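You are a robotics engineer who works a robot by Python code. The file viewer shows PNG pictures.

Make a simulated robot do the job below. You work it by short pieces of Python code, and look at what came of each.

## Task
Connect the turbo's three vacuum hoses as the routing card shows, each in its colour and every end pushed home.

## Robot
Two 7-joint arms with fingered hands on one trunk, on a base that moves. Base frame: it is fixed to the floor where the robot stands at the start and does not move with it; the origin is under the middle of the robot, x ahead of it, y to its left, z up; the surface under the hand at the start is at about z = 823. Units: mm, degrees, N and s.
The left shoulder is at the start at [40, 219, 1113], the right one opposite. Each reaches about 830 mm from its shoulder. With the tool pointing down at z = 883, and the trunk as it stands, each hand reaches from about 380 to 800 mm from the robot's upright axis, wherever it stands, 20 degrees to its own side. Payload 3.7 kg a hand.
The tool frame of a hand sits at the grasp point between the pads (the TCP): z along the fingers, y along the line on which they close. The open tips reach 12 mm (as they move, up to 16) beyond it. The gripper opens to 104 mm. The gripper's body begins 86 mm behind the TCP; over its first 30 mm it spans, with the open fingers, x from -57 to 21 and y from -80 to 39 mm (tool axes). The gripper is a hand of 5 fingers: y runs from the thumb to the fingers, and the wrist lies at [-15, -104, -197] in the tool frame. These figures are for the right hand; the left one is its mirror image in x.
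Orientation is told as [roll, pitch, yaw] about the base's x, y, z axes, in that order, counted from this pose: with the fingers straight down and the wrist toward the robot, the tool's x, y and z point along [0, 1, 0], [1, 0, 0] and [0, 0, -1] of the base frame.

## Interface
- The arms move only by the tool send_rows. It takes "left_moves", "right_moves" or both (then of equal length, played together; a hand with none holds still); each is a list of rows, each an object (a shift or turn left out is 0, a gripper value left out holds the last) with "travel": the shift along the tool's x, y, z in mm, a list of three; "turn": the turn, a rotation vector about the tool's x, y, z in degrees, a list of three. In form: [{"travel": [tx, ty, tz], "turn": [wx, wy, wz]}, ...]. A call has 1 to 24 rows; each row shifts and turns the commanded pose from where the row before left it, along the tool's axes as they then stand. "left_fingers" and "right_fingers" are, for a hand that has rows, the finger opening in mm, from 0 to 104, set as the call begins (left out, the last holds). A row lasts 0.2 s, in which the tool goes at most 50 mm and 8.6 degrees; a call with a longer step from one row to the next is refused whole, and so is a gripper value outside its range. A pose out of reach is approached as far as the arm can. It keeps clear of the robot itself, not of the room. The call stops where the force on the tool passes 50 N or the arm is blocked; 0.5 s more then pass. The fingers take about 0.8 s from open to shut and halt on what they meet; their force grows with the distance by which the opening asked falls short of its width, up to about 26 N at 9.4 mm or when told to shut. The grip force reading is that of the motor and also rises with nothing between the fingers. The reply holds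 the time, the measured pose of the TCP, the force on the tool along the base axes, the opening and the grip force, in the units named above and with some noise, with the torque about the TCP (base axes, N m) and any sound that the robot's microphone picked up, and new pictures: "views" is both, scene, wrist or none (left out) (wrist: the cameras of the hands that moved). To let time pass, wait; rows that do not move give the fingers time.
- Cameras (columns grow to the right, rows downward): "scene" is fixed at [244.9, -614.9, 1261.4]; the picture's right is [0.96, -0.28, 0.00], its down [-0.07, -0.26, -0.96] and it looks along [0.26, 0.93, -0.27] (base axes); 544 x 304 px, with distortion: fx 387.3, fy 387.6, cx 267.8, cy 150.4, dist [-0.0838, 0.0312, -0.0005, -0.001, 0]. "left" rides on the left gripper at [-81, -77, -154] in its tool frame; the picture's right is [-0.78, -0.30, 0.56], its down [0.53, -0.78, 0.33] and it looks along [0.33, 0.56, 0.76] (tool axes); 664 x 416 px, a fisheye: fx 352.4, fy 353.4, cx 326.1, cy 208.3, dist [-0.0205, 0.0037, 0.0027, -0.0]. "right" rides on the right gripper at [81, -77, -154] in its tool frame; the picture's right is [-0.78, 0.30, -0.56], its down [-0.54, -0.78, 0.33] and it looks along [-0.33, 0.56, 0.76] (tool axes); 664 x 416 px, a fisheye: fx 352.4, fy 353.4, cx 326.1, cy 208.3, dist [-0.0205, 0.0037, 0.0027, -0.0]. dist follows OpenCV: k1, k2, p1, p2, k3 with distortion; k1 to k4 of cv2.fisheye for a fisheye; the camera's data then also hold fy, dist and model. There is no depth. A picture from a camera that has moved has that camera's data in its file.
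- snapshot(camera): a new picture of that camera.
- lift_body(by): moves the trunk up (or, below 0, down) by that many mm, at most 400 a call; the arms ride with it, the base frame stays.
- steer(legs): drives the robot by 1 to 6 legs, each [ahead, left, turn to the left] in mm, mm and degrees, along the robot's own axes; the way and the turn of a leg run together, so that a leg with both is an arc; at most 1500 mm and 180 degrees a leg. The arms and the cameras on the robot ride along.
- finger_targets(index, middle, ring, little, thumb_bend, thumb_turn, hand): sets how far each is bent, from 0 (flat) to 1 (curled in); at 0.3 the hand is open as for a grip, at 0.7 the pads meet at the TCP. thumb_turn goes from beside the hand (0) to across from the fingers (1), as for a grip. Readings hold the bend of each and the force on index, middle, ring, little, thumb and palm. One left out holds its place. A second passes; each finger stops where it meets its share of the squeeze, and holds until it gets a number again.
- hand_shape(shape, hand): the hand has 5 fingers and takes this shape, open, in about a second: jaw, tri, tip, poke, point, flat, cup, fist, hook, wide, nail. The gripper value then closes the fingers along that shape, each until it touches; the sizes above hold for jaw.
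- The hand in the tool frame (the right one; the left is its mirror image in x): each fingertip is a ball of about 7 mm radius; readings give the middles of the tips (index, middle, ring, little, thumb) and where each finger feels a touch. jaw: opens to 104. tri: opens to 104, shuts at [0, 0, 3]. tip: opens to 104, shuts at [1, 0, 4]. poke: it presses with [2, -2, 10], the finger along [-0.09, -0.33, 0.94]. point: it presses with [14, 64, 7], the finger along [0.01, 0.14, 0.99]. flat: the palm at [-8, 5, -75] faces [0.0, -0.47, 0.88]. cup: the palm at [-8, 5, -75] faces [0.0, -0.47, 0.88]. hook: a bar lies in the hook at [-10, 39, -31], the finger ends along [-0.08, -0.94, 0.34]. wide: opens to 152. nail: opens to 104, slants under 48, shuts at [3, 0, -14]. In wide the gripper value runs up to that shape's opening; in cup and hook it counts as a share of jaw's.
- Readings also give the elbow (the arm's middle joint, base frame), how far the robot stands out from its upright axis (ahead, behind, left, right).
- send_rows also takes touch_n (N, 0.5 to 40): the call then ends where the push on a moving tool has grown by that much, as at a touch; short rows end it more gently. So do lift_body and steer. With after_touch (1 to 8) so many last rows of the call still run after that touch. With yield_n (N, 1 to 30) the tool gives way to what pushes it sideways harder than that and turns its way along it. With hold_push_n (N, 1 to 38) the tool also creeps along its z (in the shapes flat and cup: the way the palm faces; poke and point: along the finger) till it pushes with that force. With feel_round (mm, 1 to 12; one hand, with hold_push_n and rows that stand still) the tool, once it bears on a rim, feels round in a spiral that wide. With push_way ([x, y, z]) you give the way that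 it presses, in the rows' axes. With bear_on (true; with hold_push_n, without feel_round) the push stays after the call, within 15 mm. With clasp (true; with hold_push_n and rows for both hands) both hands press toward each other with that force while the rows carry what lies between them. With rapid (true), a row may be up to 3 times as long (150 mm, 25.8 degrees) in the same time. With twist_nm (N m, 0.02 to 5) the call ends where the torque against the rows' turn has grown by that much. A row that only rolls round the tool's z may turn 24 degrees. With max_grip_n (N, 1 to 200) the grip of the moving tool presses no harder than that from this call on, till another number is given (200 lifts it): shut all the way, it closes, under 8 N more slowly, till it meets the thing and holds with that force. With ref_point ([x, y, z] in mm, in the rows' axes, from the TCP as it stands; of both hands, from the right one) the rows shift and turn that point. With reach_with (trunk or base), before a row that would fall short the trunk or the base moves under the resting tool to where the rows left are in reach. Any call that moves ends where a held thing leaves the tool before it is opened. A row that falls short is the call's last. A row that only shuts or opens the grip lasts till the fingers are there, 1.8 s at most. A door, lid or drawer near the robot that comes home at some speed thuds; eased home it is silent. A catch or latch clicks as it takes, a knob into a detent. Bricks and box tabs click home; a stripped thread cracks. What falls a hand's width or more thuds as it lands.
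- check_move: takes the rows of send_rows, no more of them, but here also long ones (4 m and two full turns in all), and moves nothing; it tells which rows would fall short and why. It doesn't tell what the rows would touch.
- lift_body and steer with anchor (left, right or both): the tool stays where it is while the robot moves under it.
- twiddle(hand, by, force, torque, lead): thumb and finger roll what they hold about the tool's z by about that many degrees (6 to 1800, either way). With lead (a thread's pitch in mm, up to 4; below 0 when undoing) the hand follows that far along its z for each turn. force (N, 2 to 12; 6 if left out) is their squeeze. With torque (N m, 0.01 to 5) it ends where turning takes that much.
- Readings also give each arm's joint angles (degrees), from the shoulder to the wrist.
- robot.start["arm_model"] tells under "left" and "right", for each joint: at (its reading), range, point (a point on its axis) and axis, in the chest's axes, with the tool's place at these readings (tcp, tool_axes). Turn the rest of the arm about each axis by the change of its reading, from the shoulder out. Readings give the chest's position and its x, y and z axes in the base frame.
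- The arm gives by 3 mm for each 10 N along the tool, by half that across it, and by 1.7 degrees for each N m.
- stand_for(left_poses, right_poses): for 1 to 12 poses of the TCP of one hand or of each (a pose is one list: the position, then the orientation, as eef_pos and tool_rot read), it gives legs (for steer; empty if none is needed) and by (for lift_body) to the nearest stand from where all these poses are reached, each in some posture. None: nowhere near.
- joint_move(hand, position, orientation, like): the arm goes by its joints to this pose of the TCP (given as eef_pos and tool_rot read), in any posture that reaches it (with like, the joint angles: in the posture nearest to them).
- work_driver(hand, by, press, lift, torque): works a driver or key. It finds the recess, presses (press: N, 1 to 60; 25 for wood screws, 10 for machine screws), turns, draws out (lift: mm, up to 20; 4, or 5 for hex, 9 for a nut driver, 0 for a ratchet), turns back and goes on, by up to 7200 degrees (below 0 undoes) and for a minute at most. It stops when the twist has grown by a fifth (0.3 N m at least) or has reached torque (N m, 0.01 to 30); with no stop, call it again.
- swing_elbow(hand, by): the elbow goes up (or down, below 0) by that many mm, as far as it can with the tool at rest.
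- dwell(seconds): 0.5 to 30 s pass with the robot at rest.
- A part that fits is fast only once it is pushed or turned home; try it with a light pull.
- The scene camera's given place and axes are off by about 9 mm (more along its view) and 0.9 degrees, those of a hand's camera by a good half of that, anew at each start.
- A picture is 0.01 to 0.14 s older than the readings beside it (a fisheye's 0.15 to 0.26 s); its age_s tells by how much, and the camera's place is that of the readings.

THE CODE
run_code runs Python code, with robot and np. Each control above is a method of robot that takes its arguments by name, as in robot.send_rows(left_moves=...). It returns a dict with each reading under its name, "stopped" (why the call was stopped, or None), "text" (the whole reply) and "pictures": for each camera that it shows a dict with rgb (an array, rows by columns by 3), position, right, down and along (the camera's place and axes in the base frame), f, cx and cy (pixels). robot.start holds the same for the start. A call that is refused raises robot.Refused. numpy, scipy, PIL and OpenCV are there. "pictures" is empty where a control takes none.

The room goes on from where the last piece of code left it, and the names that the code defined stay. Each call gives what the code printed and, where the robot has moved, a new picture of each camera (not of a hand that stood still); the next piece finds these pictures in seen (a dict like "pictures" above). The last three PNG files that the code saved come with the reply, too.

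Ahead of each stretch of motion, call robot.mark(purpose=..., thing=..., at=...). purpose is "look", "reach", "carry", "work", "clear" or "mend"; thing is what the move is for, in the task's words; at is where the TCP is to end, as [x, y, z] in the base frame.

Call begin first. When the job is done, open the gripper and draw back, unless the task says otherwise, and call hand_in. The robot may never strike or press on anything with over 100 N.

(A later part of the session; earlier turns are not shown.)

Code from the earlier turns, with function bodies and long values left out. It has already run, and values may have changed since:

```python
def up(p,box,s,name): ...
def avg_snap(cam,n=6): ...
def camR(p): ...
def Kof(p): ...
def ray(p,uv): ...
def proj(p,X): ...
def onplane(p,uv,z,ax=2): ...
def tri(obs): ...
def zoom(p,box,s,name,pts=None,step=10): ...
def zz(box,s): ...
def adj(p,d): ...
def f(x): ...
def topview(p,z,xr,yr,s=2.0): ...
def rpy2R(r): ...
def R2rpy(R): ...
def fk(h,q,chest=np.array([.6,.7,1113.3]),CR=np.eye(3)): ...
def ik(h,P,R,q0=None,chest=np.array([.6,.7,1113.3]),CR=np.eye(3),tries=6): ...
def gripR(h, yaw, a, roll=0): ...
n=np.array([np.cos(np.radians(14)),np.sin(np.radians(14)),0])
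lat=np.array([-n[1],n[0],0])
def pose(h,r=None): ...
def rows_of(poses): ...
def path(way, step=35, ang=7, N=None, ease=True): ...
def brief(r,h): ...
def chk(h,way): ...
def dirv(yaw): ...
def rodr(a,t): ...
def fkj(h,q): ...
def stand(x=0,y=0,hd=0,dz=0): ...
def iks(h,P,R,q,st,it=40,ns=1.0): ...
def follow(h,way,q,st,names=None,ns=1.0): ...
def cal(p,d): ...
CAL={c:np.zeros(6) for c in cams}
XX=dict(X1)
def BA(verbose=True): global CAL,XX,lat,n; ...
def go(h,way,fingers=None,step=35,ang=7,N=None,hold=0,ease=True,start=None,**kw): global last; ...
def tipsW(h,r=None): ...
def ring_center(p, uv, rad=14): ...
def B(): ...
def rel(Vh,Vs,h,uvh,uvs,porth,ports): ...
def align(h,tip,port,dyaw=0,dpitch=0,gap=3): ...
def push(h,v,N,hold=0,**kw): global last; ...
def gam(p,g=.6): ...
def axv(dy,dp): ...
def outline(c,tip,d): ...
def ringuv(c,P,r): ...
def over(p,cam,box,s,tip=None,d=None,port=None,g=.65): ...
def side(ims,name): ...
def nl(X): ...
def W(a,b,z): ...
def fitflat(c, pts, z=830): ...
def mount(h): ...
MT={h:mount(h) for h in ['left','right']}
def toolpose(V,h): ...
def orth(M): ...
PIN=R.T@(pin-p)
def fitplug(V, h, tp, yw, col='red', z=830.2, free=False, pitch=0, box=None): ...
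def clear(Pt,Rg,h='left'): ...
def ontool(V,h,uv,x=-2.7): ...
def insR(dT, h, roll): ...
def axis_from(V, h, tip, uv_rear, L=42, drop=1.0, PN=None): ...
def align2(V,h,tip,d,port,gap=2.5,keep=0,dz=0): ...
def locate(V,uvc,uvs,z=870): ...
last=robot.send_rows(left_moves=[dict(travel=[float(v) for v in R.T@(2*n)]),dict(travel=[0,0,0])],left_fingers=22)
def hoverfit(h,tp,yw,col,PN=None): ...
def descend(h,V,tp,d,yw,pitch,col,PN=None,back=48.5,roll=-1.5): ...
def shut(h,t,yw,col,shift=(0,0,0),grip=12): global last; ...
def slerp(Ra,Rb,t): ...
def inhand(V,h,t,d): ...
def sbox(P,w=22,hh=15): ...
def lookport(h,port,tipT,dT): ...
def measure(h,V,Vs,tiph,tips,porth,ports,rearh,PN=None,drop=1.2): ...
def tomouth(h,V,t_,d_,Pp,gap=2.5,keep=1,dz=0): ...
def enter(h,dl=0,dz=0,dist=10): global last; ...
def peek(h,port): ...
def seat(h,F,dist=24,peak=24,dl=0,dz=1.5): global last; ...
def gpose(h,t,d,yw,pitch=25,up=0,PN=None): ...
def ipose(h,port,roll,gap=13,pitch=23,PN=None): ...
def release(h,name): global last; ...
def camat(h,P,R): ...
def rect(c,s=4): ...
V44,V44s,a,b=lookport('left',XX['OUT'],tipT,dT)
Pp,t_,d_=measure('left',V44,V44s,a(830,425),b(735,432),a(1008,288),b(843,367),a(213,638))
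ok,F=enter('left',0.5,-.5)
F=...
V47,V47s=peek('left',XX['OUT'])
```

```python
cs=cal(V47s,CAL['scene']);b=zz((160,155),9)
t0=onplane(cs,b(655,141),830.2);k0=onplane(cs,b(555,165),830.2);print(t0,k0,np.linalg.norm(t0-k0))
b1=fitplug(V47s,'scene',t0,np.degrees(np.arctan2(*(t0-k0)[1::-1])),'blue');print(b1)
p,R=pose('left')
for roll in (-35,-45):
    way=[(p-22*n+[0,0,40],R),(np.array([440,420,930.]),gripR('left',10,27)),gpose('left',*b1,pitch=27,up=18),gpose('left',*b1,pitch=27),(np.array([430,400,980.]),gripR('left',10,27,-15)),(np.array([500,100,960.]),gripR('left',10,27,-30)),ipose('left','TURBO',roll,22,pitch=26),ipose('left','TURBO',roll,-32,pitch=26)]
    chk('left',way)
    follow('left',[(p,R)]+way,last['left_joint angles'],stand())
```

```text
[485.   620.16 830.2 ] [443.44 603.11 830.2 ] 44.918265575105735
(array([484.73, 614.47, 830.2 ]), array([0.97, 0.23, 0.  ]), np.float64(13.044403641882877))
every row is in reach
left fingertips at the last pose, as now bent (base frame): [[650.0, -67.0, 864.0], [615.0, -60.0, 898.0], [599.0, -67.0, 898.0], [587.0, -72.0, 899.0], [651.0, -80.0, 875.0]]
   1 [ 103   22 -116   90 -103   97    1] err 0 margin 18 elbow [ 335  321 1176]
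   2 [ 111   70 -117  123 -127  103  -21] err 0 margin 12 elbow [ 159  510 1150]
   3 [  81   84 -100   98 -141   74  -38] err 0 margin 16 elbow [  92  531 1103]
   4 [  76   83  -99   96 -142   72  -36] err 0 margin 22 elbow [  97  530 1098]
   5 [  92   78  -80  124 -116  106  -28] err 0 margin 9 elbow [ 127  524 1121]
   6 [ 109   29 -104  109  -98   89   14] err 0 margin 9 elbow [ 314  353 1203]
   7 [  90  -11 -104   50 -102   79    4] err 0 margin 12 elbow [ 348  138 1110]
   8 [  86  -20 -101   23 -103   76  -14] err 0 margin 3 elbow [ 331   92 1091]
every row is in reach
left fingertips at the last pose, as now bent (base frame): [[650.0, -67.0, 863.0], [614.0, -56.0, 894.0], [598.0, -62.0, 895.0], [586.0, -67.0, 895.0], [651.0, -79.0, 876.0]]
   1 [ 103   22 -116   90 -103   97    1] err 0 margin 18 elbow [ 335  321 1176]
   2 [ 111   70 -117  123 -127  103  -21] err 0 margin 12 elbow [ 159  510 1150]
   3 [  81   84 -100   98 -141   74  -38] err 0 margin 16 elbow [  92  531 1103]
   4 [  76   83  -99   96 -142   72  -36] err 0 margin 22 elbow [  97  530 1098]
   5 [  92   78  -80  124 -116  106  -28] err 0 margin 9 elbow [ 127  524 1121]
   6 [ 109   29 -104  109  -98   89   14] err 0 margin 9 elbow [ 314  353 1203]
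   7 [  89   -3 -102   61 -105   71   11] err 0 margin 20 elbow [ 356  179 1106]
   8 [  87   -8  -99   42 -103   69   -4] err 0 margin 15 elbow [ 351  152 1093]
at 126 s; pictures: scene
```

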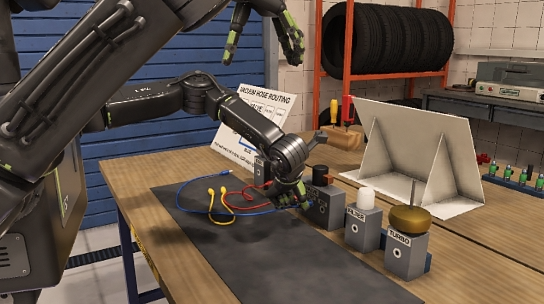

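```python
def release(h,name,op=22):
    global last
    p,R=pose(h);robot.mark(purpose="clear",thing=name,at=[float(v) for v in p-18*n+[0,0,28]])
    last=robot.send_rows(**{h+'_moves':[dict(travel=[float(v) for v in R.T@(3*n)]),dict(travel=[0,0,0])],h+'_fingers':op})
release('left',"blue hose end at OUT",15)
p,R=pose('left')
b1=(np.array([484.8,617,830.2]),dirv(18),18)
way=[(p-14*n+[0,0,38],R),(np.array([465,400,935.]),gripR('left',12,27,-5)),gpose('left',*b1,pitch=27,up=26)]
robot.mark(purpose="reach",thing="blue hose, second end",at=[float(v) for v in gpose('left',*b1)[0]])
go('left',way,fingers=22,step=28,ang=6.5,hold=1)
V=avg_snap('left',3);zoom(V,(280,180,480,340),5,'b.png',step=20)
V48,tp,d,yw=hoverfit('left',b1[0],b1[2],'blue')
```

```text
t 132.3 stopped None | pos [443.2, 604.2, 844.3] rot [-26.9, 0.1, 108.0] F [-0.2, -0.6, 0.3] M [0.02, -0.01, 0.0] w 23.0 g 0.0
   q [106.0, 80.7, -126.5, 97.8, -136.2, 77.5, -32.6] elbow [108.8, 530.1, 1120.0] ff [0.0, 0.0, 0.1, 0.0, 0.0, 0.1] tips [-3.2, 19.6, -14.3] [-2.0, -18.7, -14.9]
    left joints allow a turn about the tool's z of [40.0, -360.0]
plug [480.96 621.27 830.2 ] 17.0999298321357 pinch - collar [ 5.13 -5.7  28.57]
at 132 s; pictures: scene, left, b.png, a.png
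```

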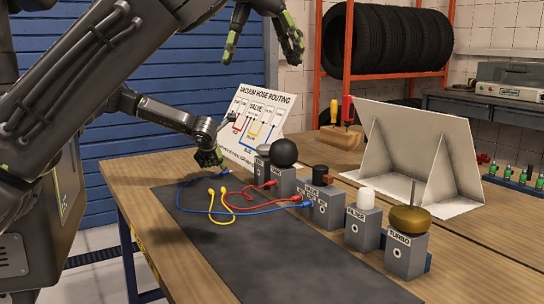

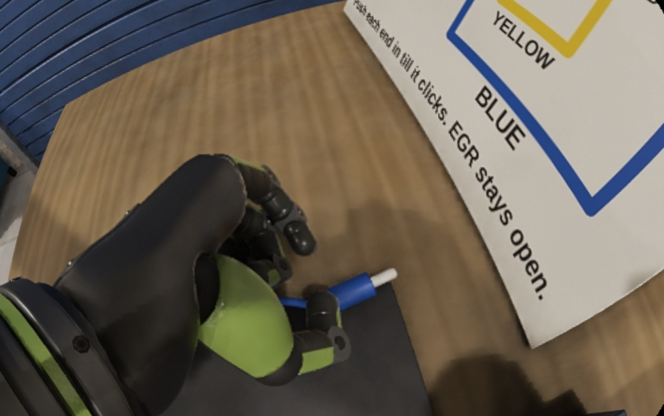

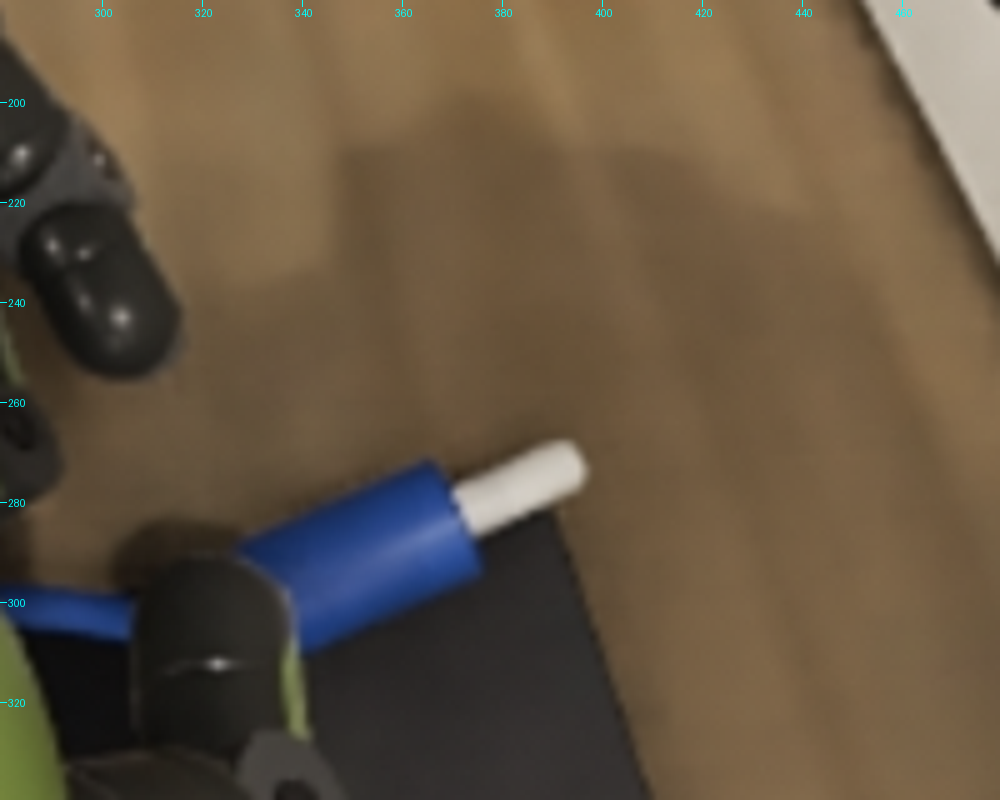

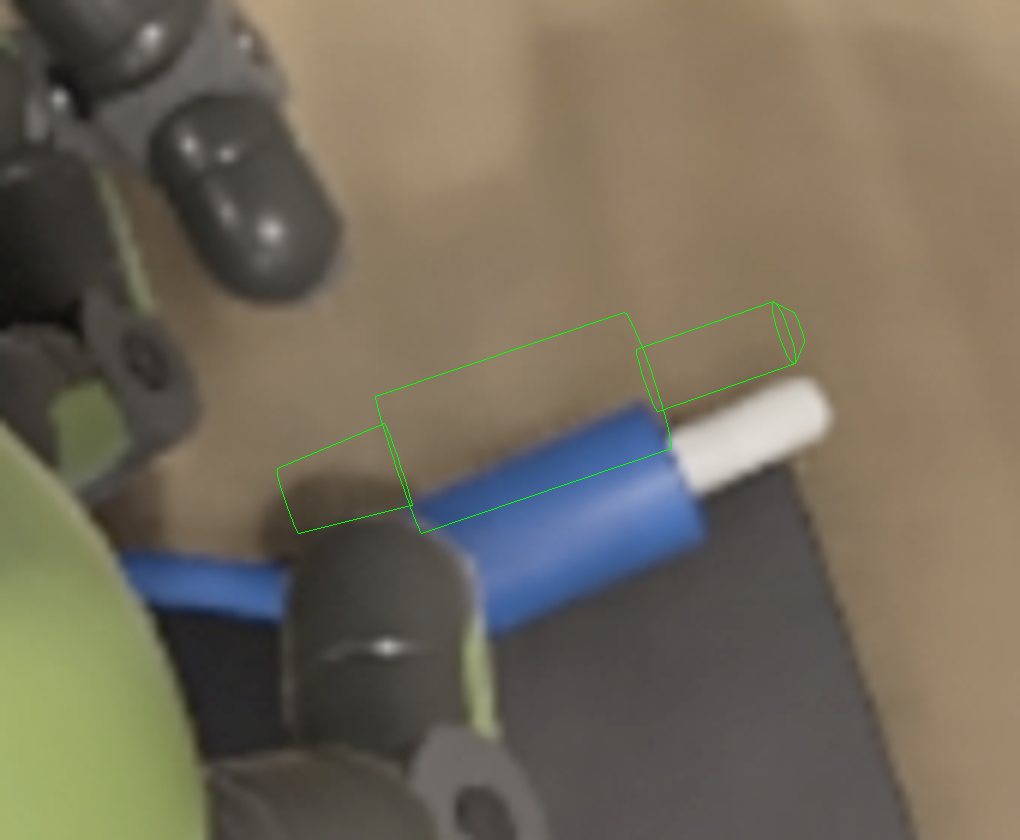

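```python
def refit(V,h,uvtip,uvrear,col):
    c=cal(V,CAL[h]);t=onplane(c,uvtip,830.2);k=onplane(c,uvrear,830.2);y=np.degrees(np.arctan2(*(t-k)[1::-1]));print('picked',t,y)
    t,d,y=fitplug(V,h,t,y,col);p,R=toolpose(V,h);print('plug',t,y)
    u=proj(c,t-30*d).astype(int);over(V,h,(u[0]-85,u[1]-70,u[0]+85,u[1]+70),6,t,d).save('a.png');return t,d,y
a=zz((280,180),5)
tp,d,yw=refit(V48,'left',a(583,458),a(290,593),'blue')
```

```text
picked [483.18 613.29 830.2 ] 23.001850540360326
plug [483.66 613.44 830.2 ] 22.87463225399864
at 132 s; pictures: a.png
```

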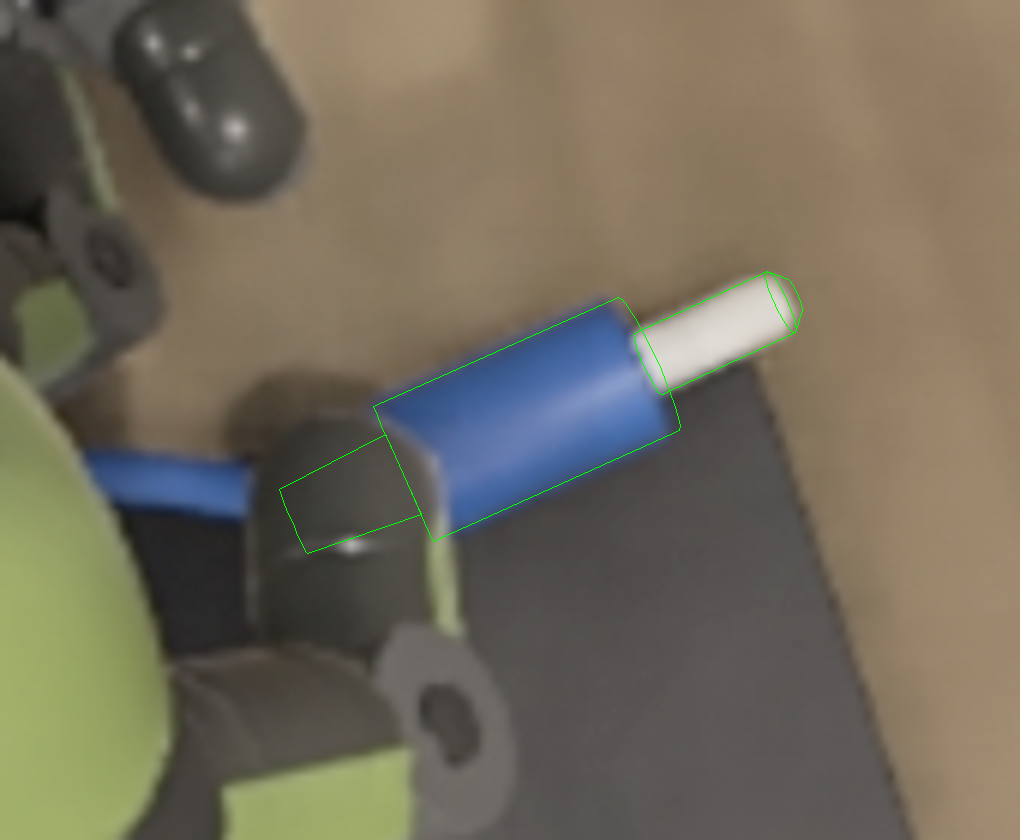

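```python
V49,tp,d,yw,e=descend('left',V48,tp-.6*d,d,yw,27,'blue',back=48.0,roll=-1)
if abs(e[1])<3 and abs(e[0])<1.6 and 'left_touch' in last: V50,tp,d,yw=shut('left',tp,yw,'blue',shift=(0,e[1],0))
```

```text
t 135.4 stopped stopped in row 13 (left hand): the force on the tool changed by as much as was asked; the commanded pose now lies on the row's line, as far along as the tool got | pos [442.6, 597.7, 816.8] rot [-27.0, 0.6, 112.8] F [-0.3, 0.1, 1.9] M [-0.05, 0.02, -0.04] w 23.1 g 0.3
   q [101.2, 76.6, -127.0, 95.7, -134.7, 77.7, -24.1] elbow [128.4, 522.3, 1118.0] ff [0.0, 0.0, 0.1, 0.1, 1.4, 0.0] tips [-3.2, 19.6, -14.3] [-2.0, -19.2, -14.6]
    left_touch [None, None, None, None, [2.1, -21.7, -9.0]]
    left joints allow a turn about the tool's z of [40.0, -240.0]
    stopped in row 13 (left hand) the force on the tool changed by as much as was asked; the commanded pose now lies on the row's line, as far along as the tool got
yaw 23.05961212219603 collar - pinch (tool) [0.03 0.23 0.66] pinch z 830.8034752240839
t 137.9 stopped None | pos [442.0, 599.4, 816.5] rot [-27.0, 0.6, 112.8] F [-0.5, -0.1, 3.9] M [-0.02, 0.0, -0.01] w 4.0 g 12.1
   q [101.0, 76.6, -127.0, 95.4, -134.8, 77.5, -24.1] elbow [128.4, 522.3, 1118.0] ff [12.0, 0.0, 0.0, 0.0, 10.2, 0.0] tips [-3.3, 5.6, -15.1] [-3.0, -11.1, -15.3]
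    left_mean force [-0.07, 0.46, 3.67]
    left_touch [[-2.7, 4.2, -13.6], None, None, None, [-3.9, -6.0, -13.5]]
    right_mean force [-0.09, 0.05, 0.04]
    left joints allow a turn about the tool's z of [40.0, -240.0]
yaw 29.439203627709368
at 138 s; pictures: scene, left, a.png, b.png
```

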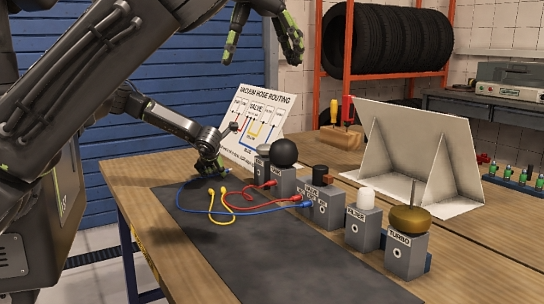

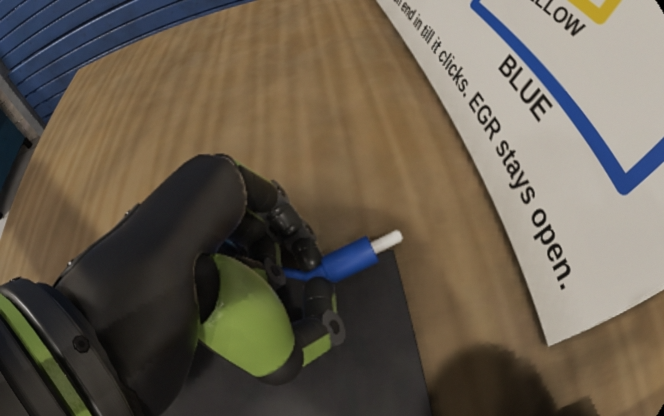

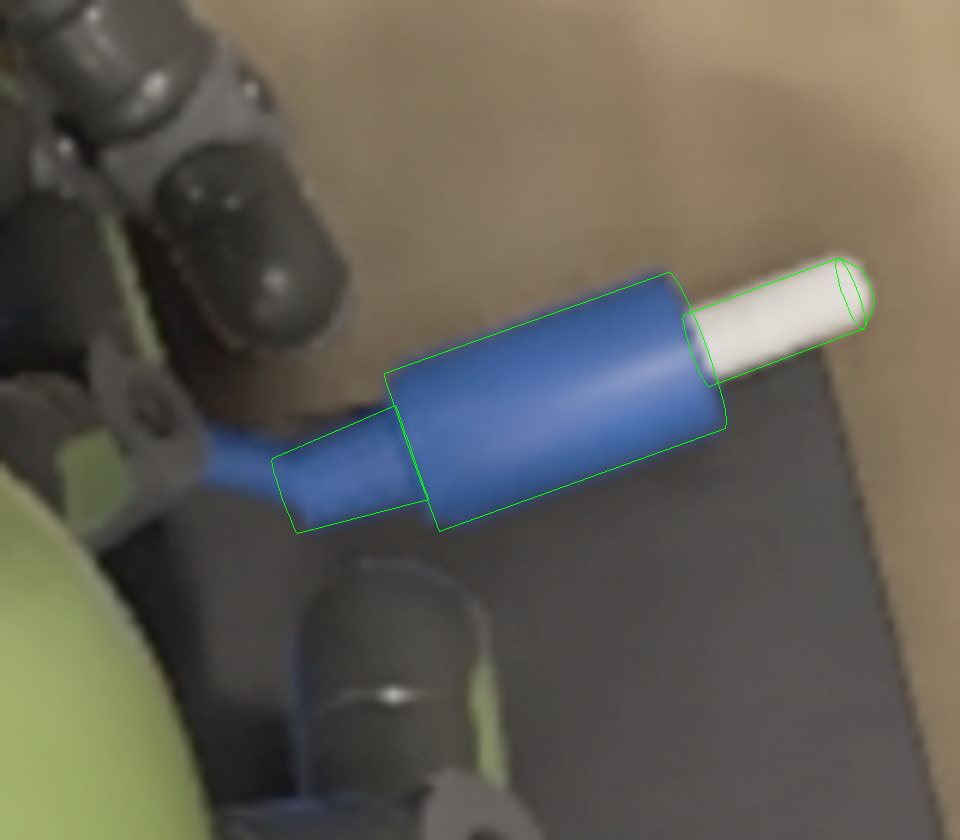

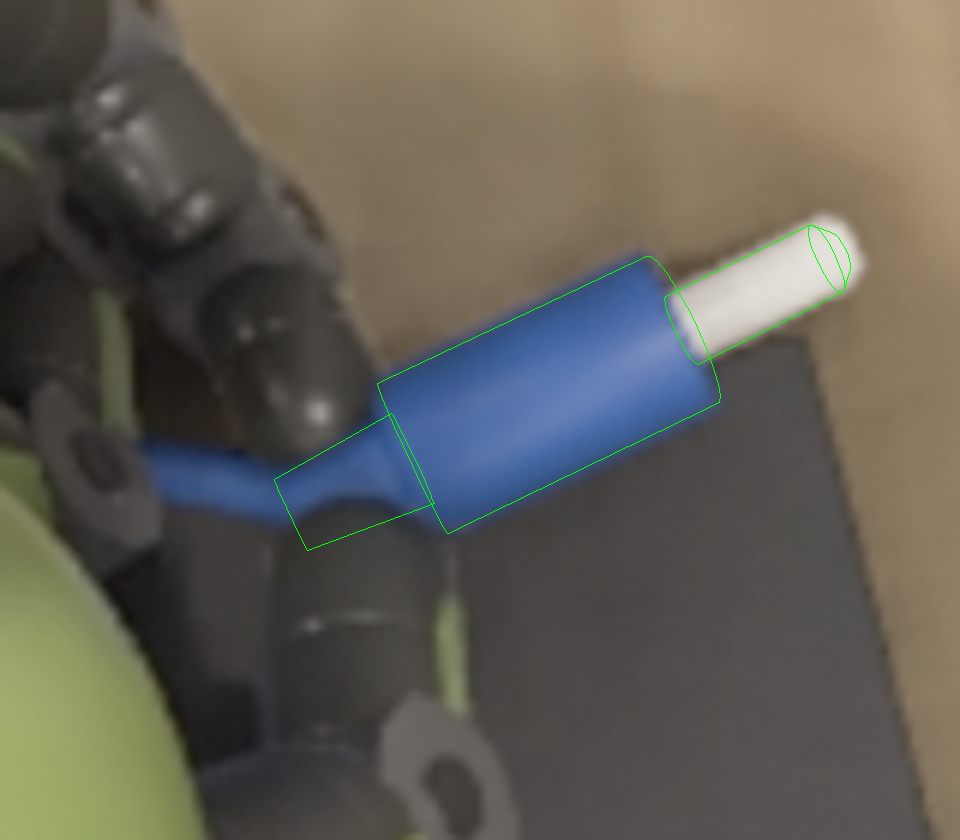

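```python
t_,d_,y_=fitplug(V50,'left',tp,27,'blue',z=834.5,pitch=5);print(t_,y_)
tipT,dT=inhand(V50,'left',t_,d_);print(tipT,dT)
p,R=toolpose(V50,'left');Ri=insR(dT,'left',-43);Ppre=XX['TURBO']-22*n-Ri@tipT;print(R2rpy(Ri))
way=[(p+[-4,-4,30],R),(np.array([420,470,975.]),slerp(R,Ri,.25)),(np.array([440,270,955.]),slerp(R,Ri,.6)),(np.array([515,60,905.]),slerp(R,Ri,.9)),(Ppre-15*n+[0,0,10],Ri),(Ppre,Ri)]
chk('left',way)
pr,Rr_=pose('right');RP=np.array([pr+Rr_@v for v in [[0,-60,2],[6,59,3],[-43,57,-19],[0,-60,-60],[0,0,-90],[81,-77,-154],[-15,-104,-197]]])
q=np.array(last['left_joint angles']);md=1e9
for P,Rq in path([(p,R)]+way,30,6):
    q,e,m,Pj=iks('left',P,Rq,q,stand(),it=10)
    pts=np.r_[[Pj[3]+(Pj[5]-Pj[3])*t for t in np.linspace(0,1,6)],[Pj[4],Pj[6],P+Rq@MT['left'][0]]]
    md=min(md,np.linalg.norm(pts[:,None]-RP[None],axis=2).min())
print('min centre distance to right hand',md,len(path([(p,R)]+way,42,6)))
```

```text
[480.88 618.81 834.5 ] 27.151301102206062
[-48.1    2.3    5.39] [-0.92  0.08  0.37]
[-26.06  42.85  98.15]
every row is in reach
left fingertips at the last pose, as now bent (base frame): [[601.0, -80.0, 866.0], [569.0, -68.0, 897.0], [551.0, -73.0, 897.0], [539.0, -76.0, 897.0], [601.0, -92.0, 878.0]]
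min centre distance to right hand 134.993367820317 23
at 138 s; pictures: scene
```

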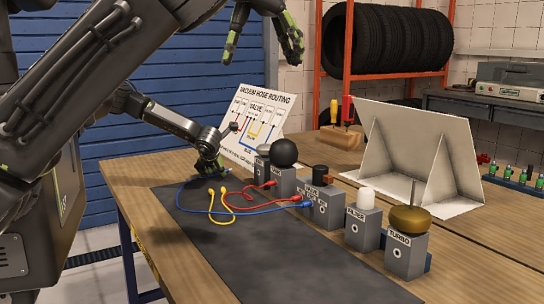

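```python
robot.mark(purpose="carry",thing="blue hose, second end to TURBO",at=[float(v) for v in Ppre])
go('left',way[:3]+[(np.array([478,150,930.]),slerp(R,Ri,.78))],start=(p,R),step=28,ang=6)
Vs=avg_snap('scene',4);zoom(Vs,(150,120,370,270),6,'b.png',step=20)
```

```text
t 142.5 stopped None | pos [481.7, 149.0, 930.6] rot [-25.1, 33.7, 102.3] F [0.5, 0.5, -0.3] M [0.0, 0.0, -0.02] w 2.1 g 5.8
   q [104.1, 40.6, -102.2, 117.1, -102.0, 87.8, 13.4] elbow [285.5, 411.3, 1167.2] ff [4.4, 0.0, 0.1, 0.1, 5.2, 0.0] tips [-4.1, 6.0, -13.2] [-2.7, -11.4, -14.9]
    left_touch [[-4.5, 2.4, -13.9], None, None, None, [-2.3, -6.3, -14.5]]
    left joints allow a turn about the tool's z of [80.0, -340.0]
at 143 s; pictures: scene, left, b.png
```

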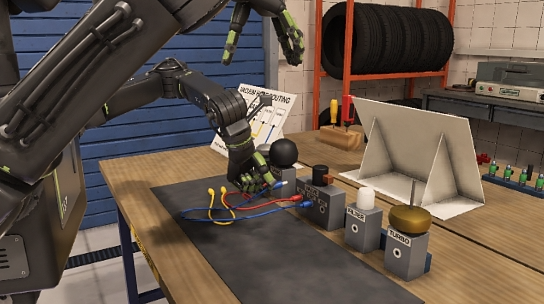

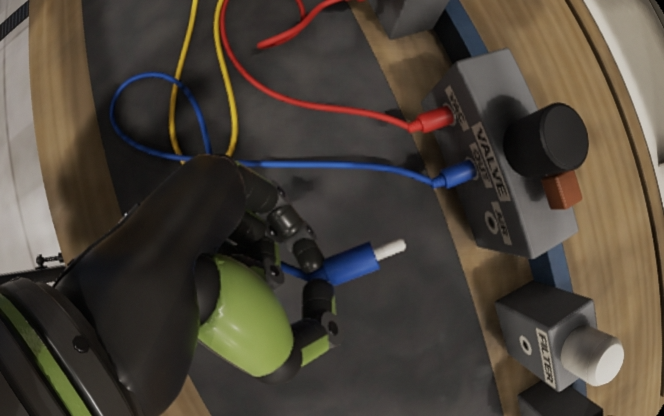

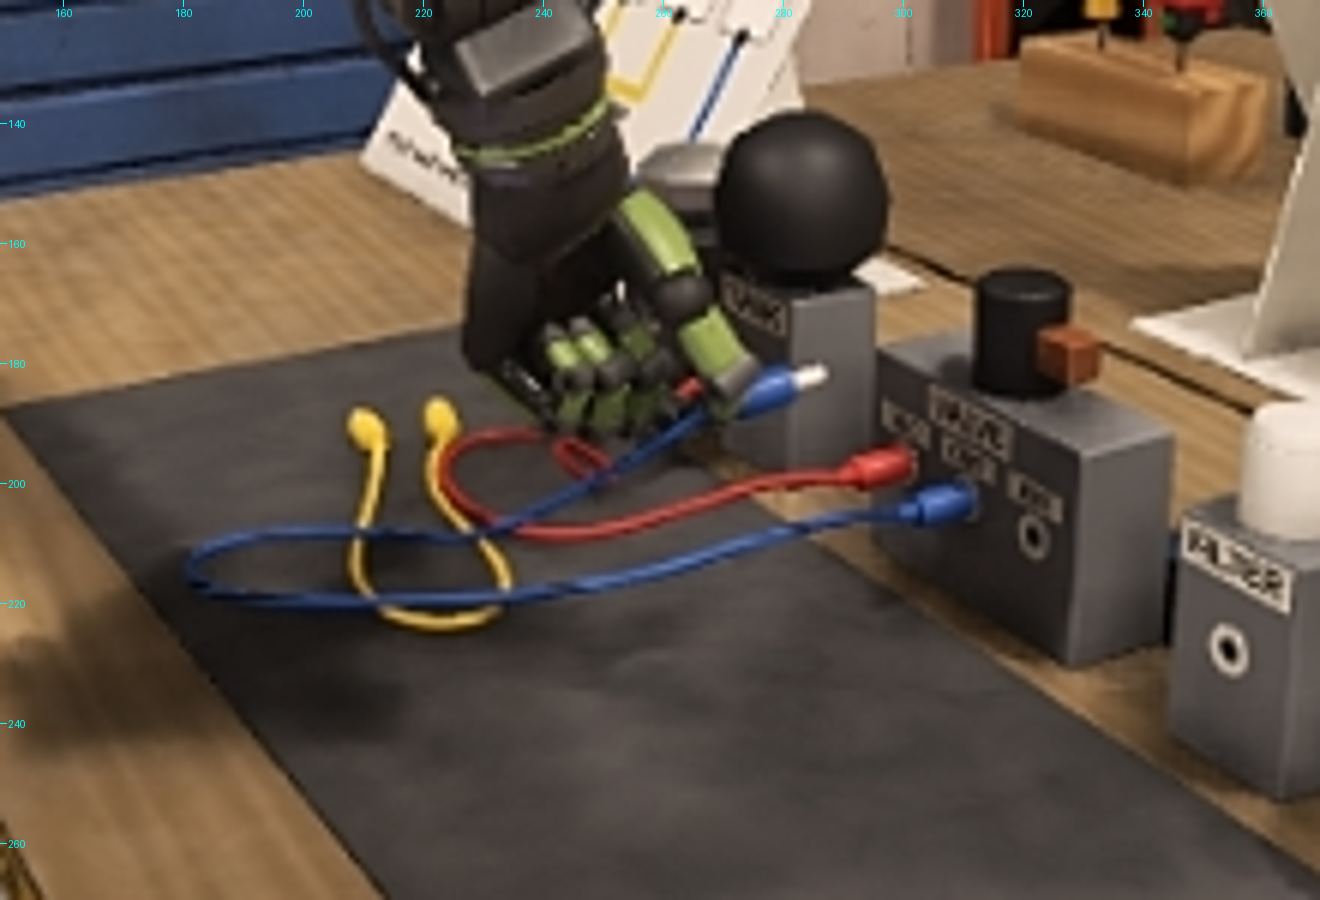

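```python
V=avg_snap('left',3);p,R=toolpose(V,'left');c=cal(V,CAL['left'])
# the plug has yawed a little in the fingers: keep its height in the tool, update its direction from the picture
tipT=ontool(V,'left',(406,244.5),x=tipT[0]);dT=tipT-(PIN+[0,0,1]);dT/=np.linalg.norm(dT);print(tipT,dT)
Ri=insR(dT,'left',-43);Ppre=XX['TURBO']-22*n-Ri@tipT;print(R2rpy(Ri))
go('left',[(Ppre-22*n+40*lat+[0,0,22],slerp(R,Ri,.8)),(Ppre,Ri)],start=(p,R),step=22,ang=5,hold=2)
V51,V51s,a,b=lookport('left',XX['TURBO'],tipT,dT)
```

```text
[-48.1   -3.62   6.65] [-0.92 -0.03  0.4 ]
[-21.54  42.97 106.81]
t 146.6 stopped None | pos [604.4, -94.9, 857.9] rot [-21.7, 43.1, 106.5] F [-0.3, -0.4, -1.1] M [0.0, 0.01, -0.04] w 2.1 g 5.1
   q [87.4, -4.6, -96.2, 57.8, -105.7, 76.7, 6.0] elbow [352.2, 173.2, 1091.6] ff [4.4, 0.0, 0.1, 0.1, 5.1, 0.0] tips [-4.1, 6.0, -13.2] [-2.7, -11.4, -14.9]
    left_mean force [-0.11, 0.11, 0.03]
    left_touch [[-4.4, 0.5, -14.5], None, None, None, [-3.0, -6.0, -13.4]]
    right_mean force [0.1, 0.16, 0.0]
    left joints allow a turn about the tool's z of [100.0, -170.0]
(np.int64(320), np.int64(193), np.int64(470), np.int64(303)) (np.int64(367), np.int64(240), np.int64(407), np.int64(270)) tip rel port by kinematics [-22.26  -0.97  -0.54]
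at 147 s; pictures: scene, left, a.png, b.png
```

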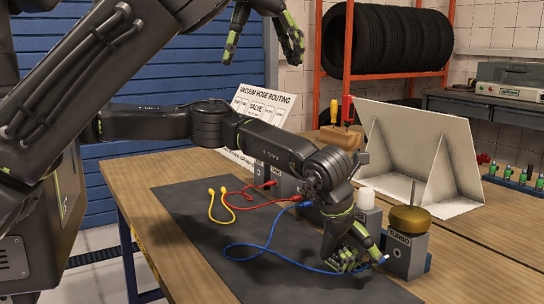

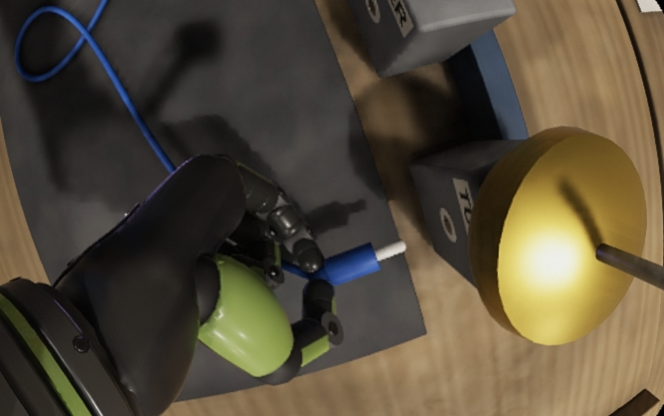

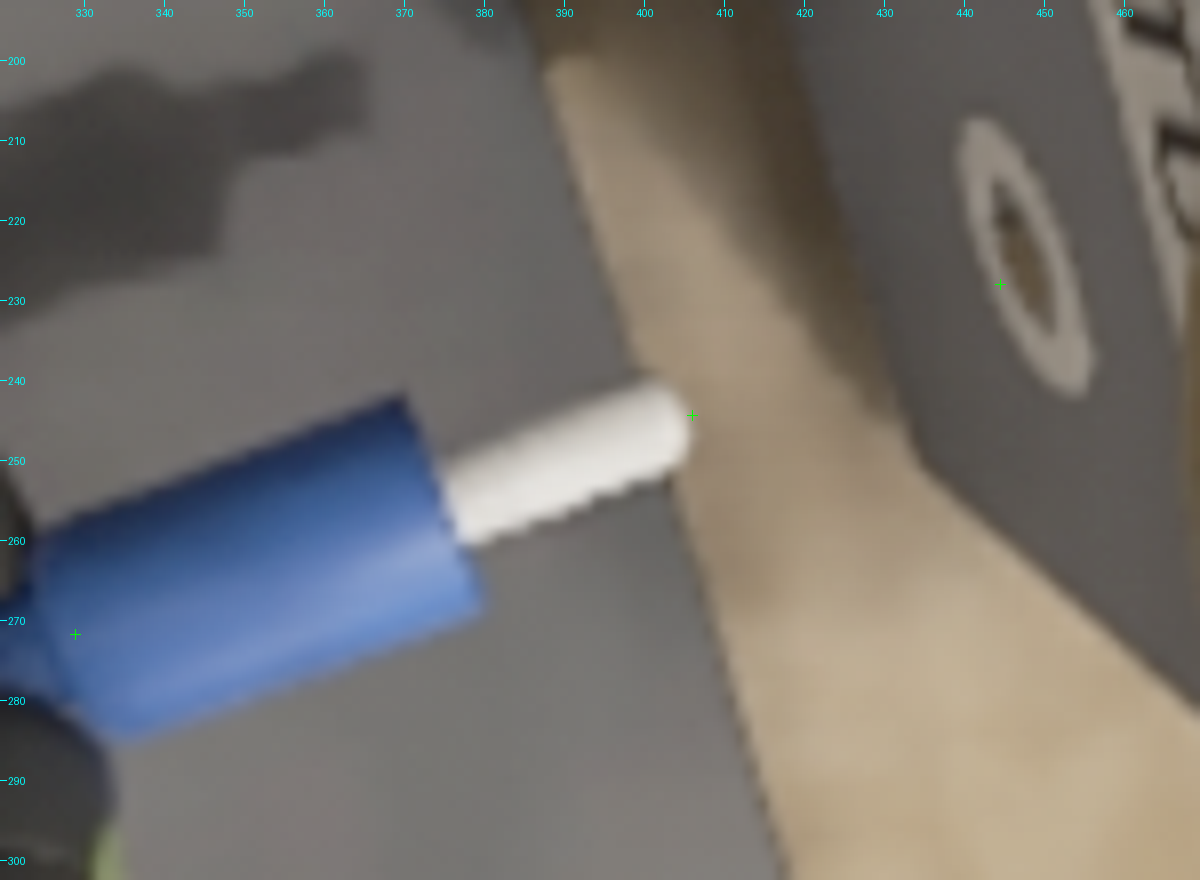

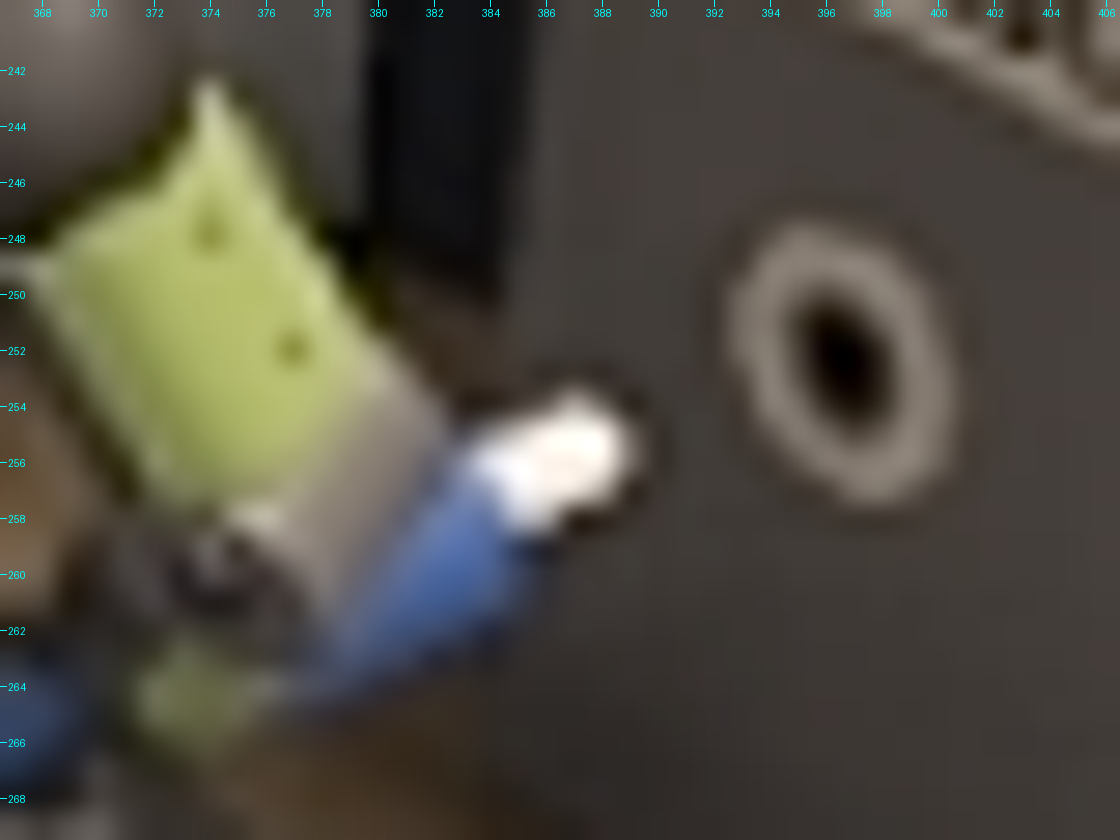

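```python
Pp,t_,d_=measure('left',V51,V51s,a(686,418),b(612,443),a(1026,257),b(843,366),a(68,637),drop=.3)
```

```text
port [671.75 -66.73 868.74] [array([-1.2, -0.5]), array([ 0.4, -0.1])]
  pt [647.66 -74.17 871.19] rel [-25.17  -1.35   2.45] [array([-0.6, -0.2]), array([ 0.2, -0. ])]
len 41.6 yaw 0.5 pitch 1.7
at 147 s; pictures: a.png
```

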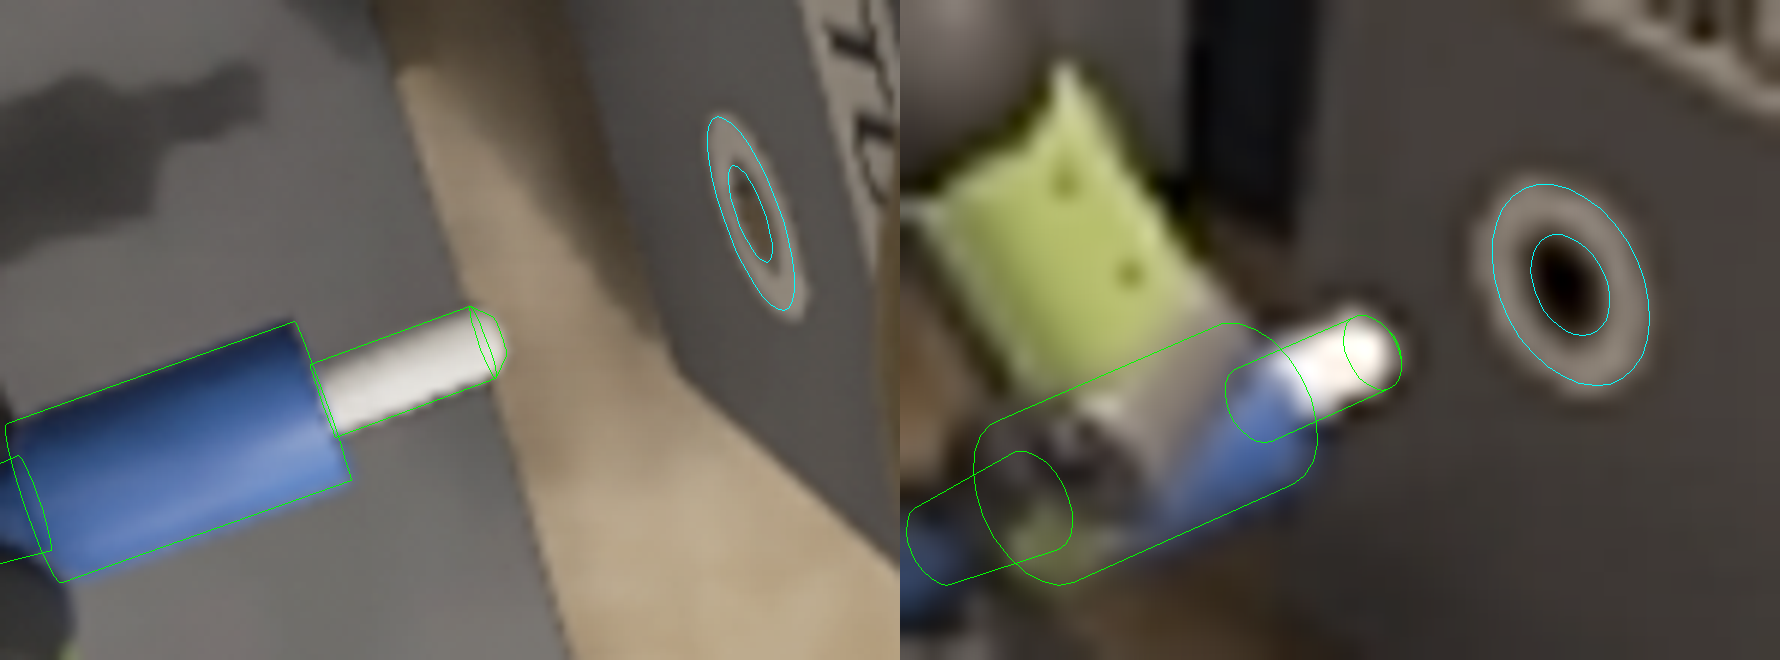

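```python
robot.mark(purpose="work",thing="blue hose end into TURBO",at=[float(v) for v in XX['TURBO']-32*n+[0,0,-10]])
V52,V52s,a,b,tipT,dT=tomouth('left',V51,t_,d_,Pp,gap=3.5,keep=0.7)
```

```text
t 147.7 stopped None | pos [625.8, -86.3, 855.4] rot [-20.6, 43.3, 106.8] F [0.5, 0.5, -0.6] M [0.0, 0.0, 0.01] w 2.1 g 5.5
   q [86.6, -6.0, -95.4, 50.5, -104.2, 75.4, -0.7] elbow [355.0, 167.7, 1090.3] ff [4.5, 0.0, 0.1, 0.1, 5.2, 0.0] tips [-4.1, 6.0, -13.2] [-2.7, -11.4, -14.9]
    left_mean force [0.29, -0.62, -0.23]
    left_touch [[-3.6, 1.5, -13.5], None, None, None, [-3.0, -6.0, -13.2]]
    right_mean force [0.31, -0.22, 0.2]
    left joints allow a turn about the tool's z of [100.0, -360.0]
by camera place [-3.69  1.4  -1.07]
at 148 s; pictures: scene, left, a.png, b.png
```

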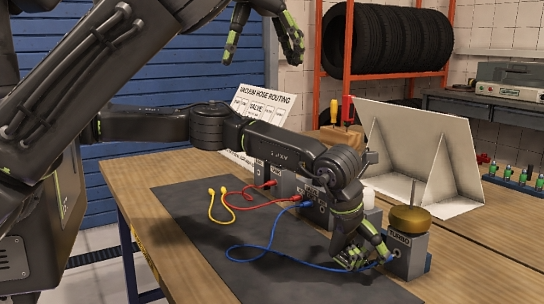

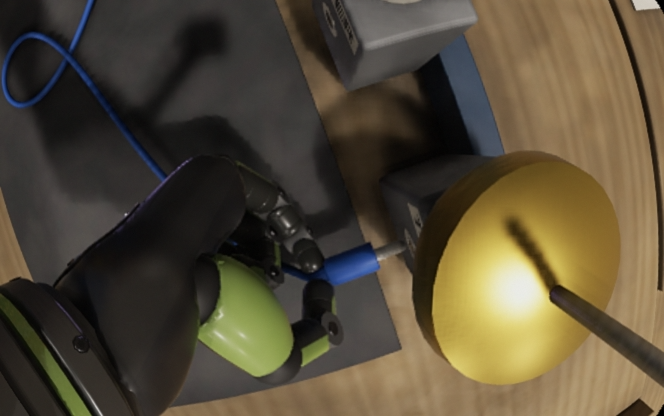

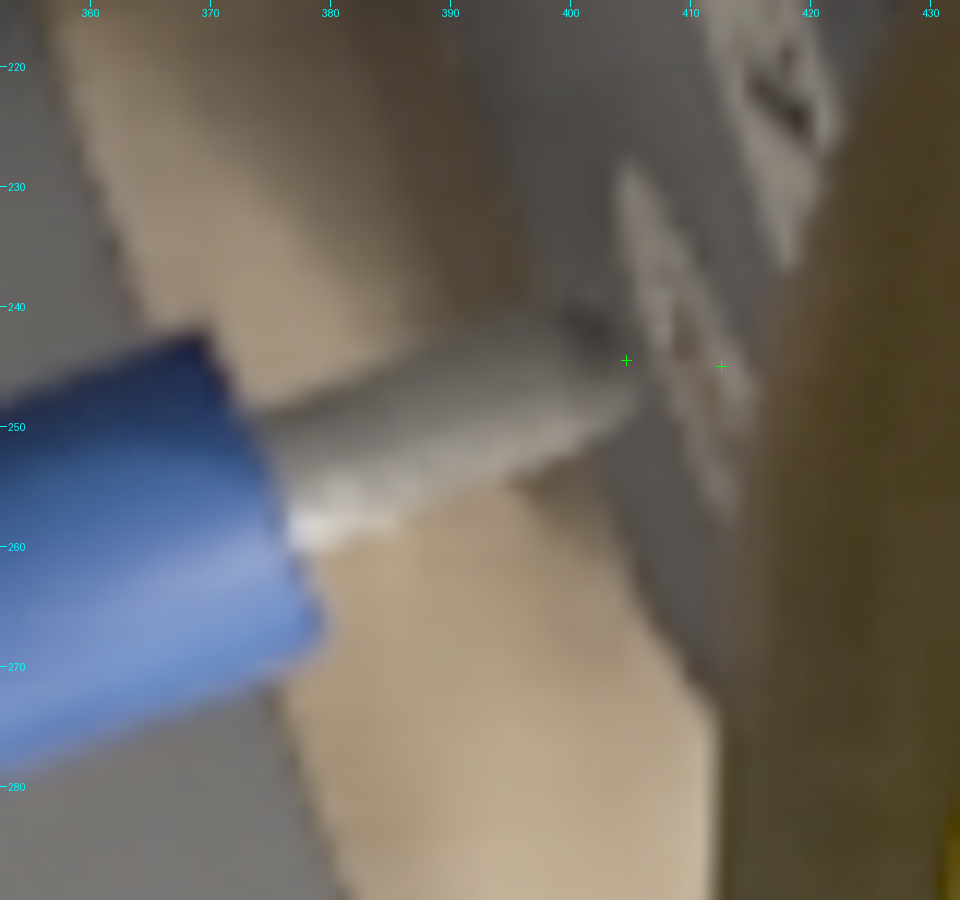

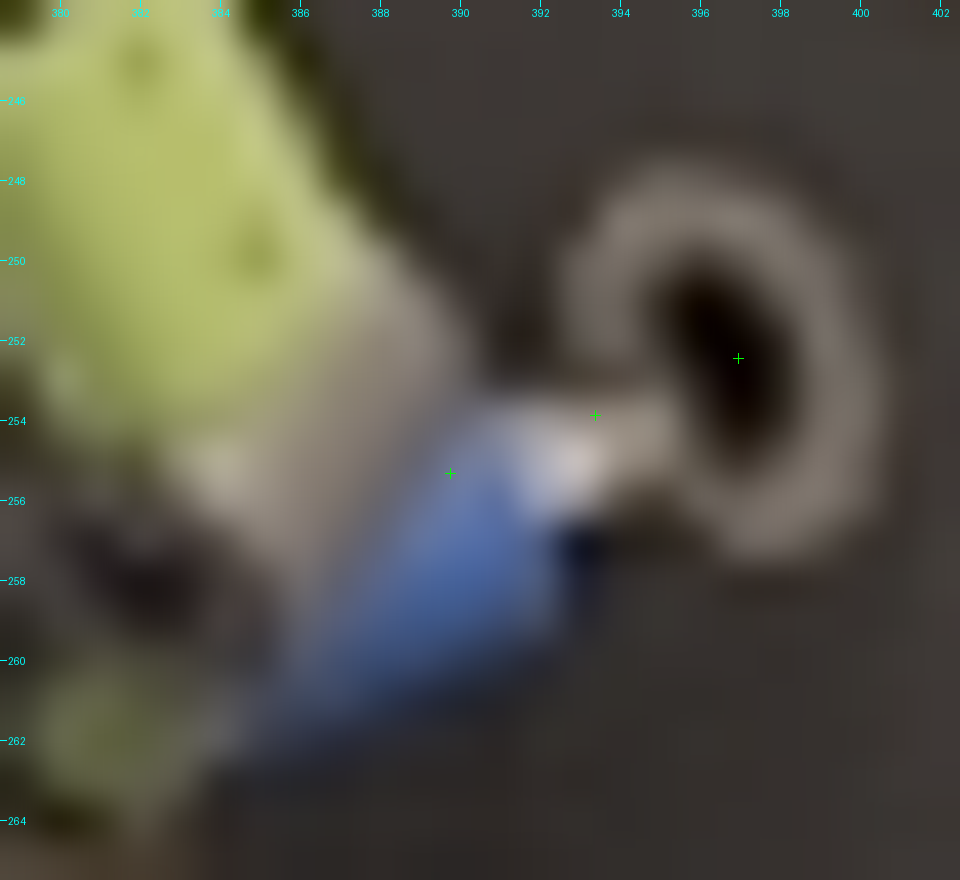

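```python
Pp2,(t2,)=rel(V52,V52s,'left',[a(632,362)],[b(672,418)],a(697,371),b(725,362))
p,R=toolpose(V52,'left');d2=R@dT;print(B()@d2)
side([over(V52,'left',(330,205,440,295),8,t2,d2,Pp2),over(V52s,'scene',(372,242,404,268),28,t2,d2,Pp2,g=.7)],'a.png')
```

```text
port [670.76 -66.86 868.76] [array([0.2, 0.1]), array([-0.1,  0. ])]
  pt [668.35 -66.8  866.13] rel [-2.33  0.65 -2.63] [array([-0.1, -0.1]), array([ 0., -0.])]
[1.   0.   0.01]
at 148 s; pictures: a.png
```

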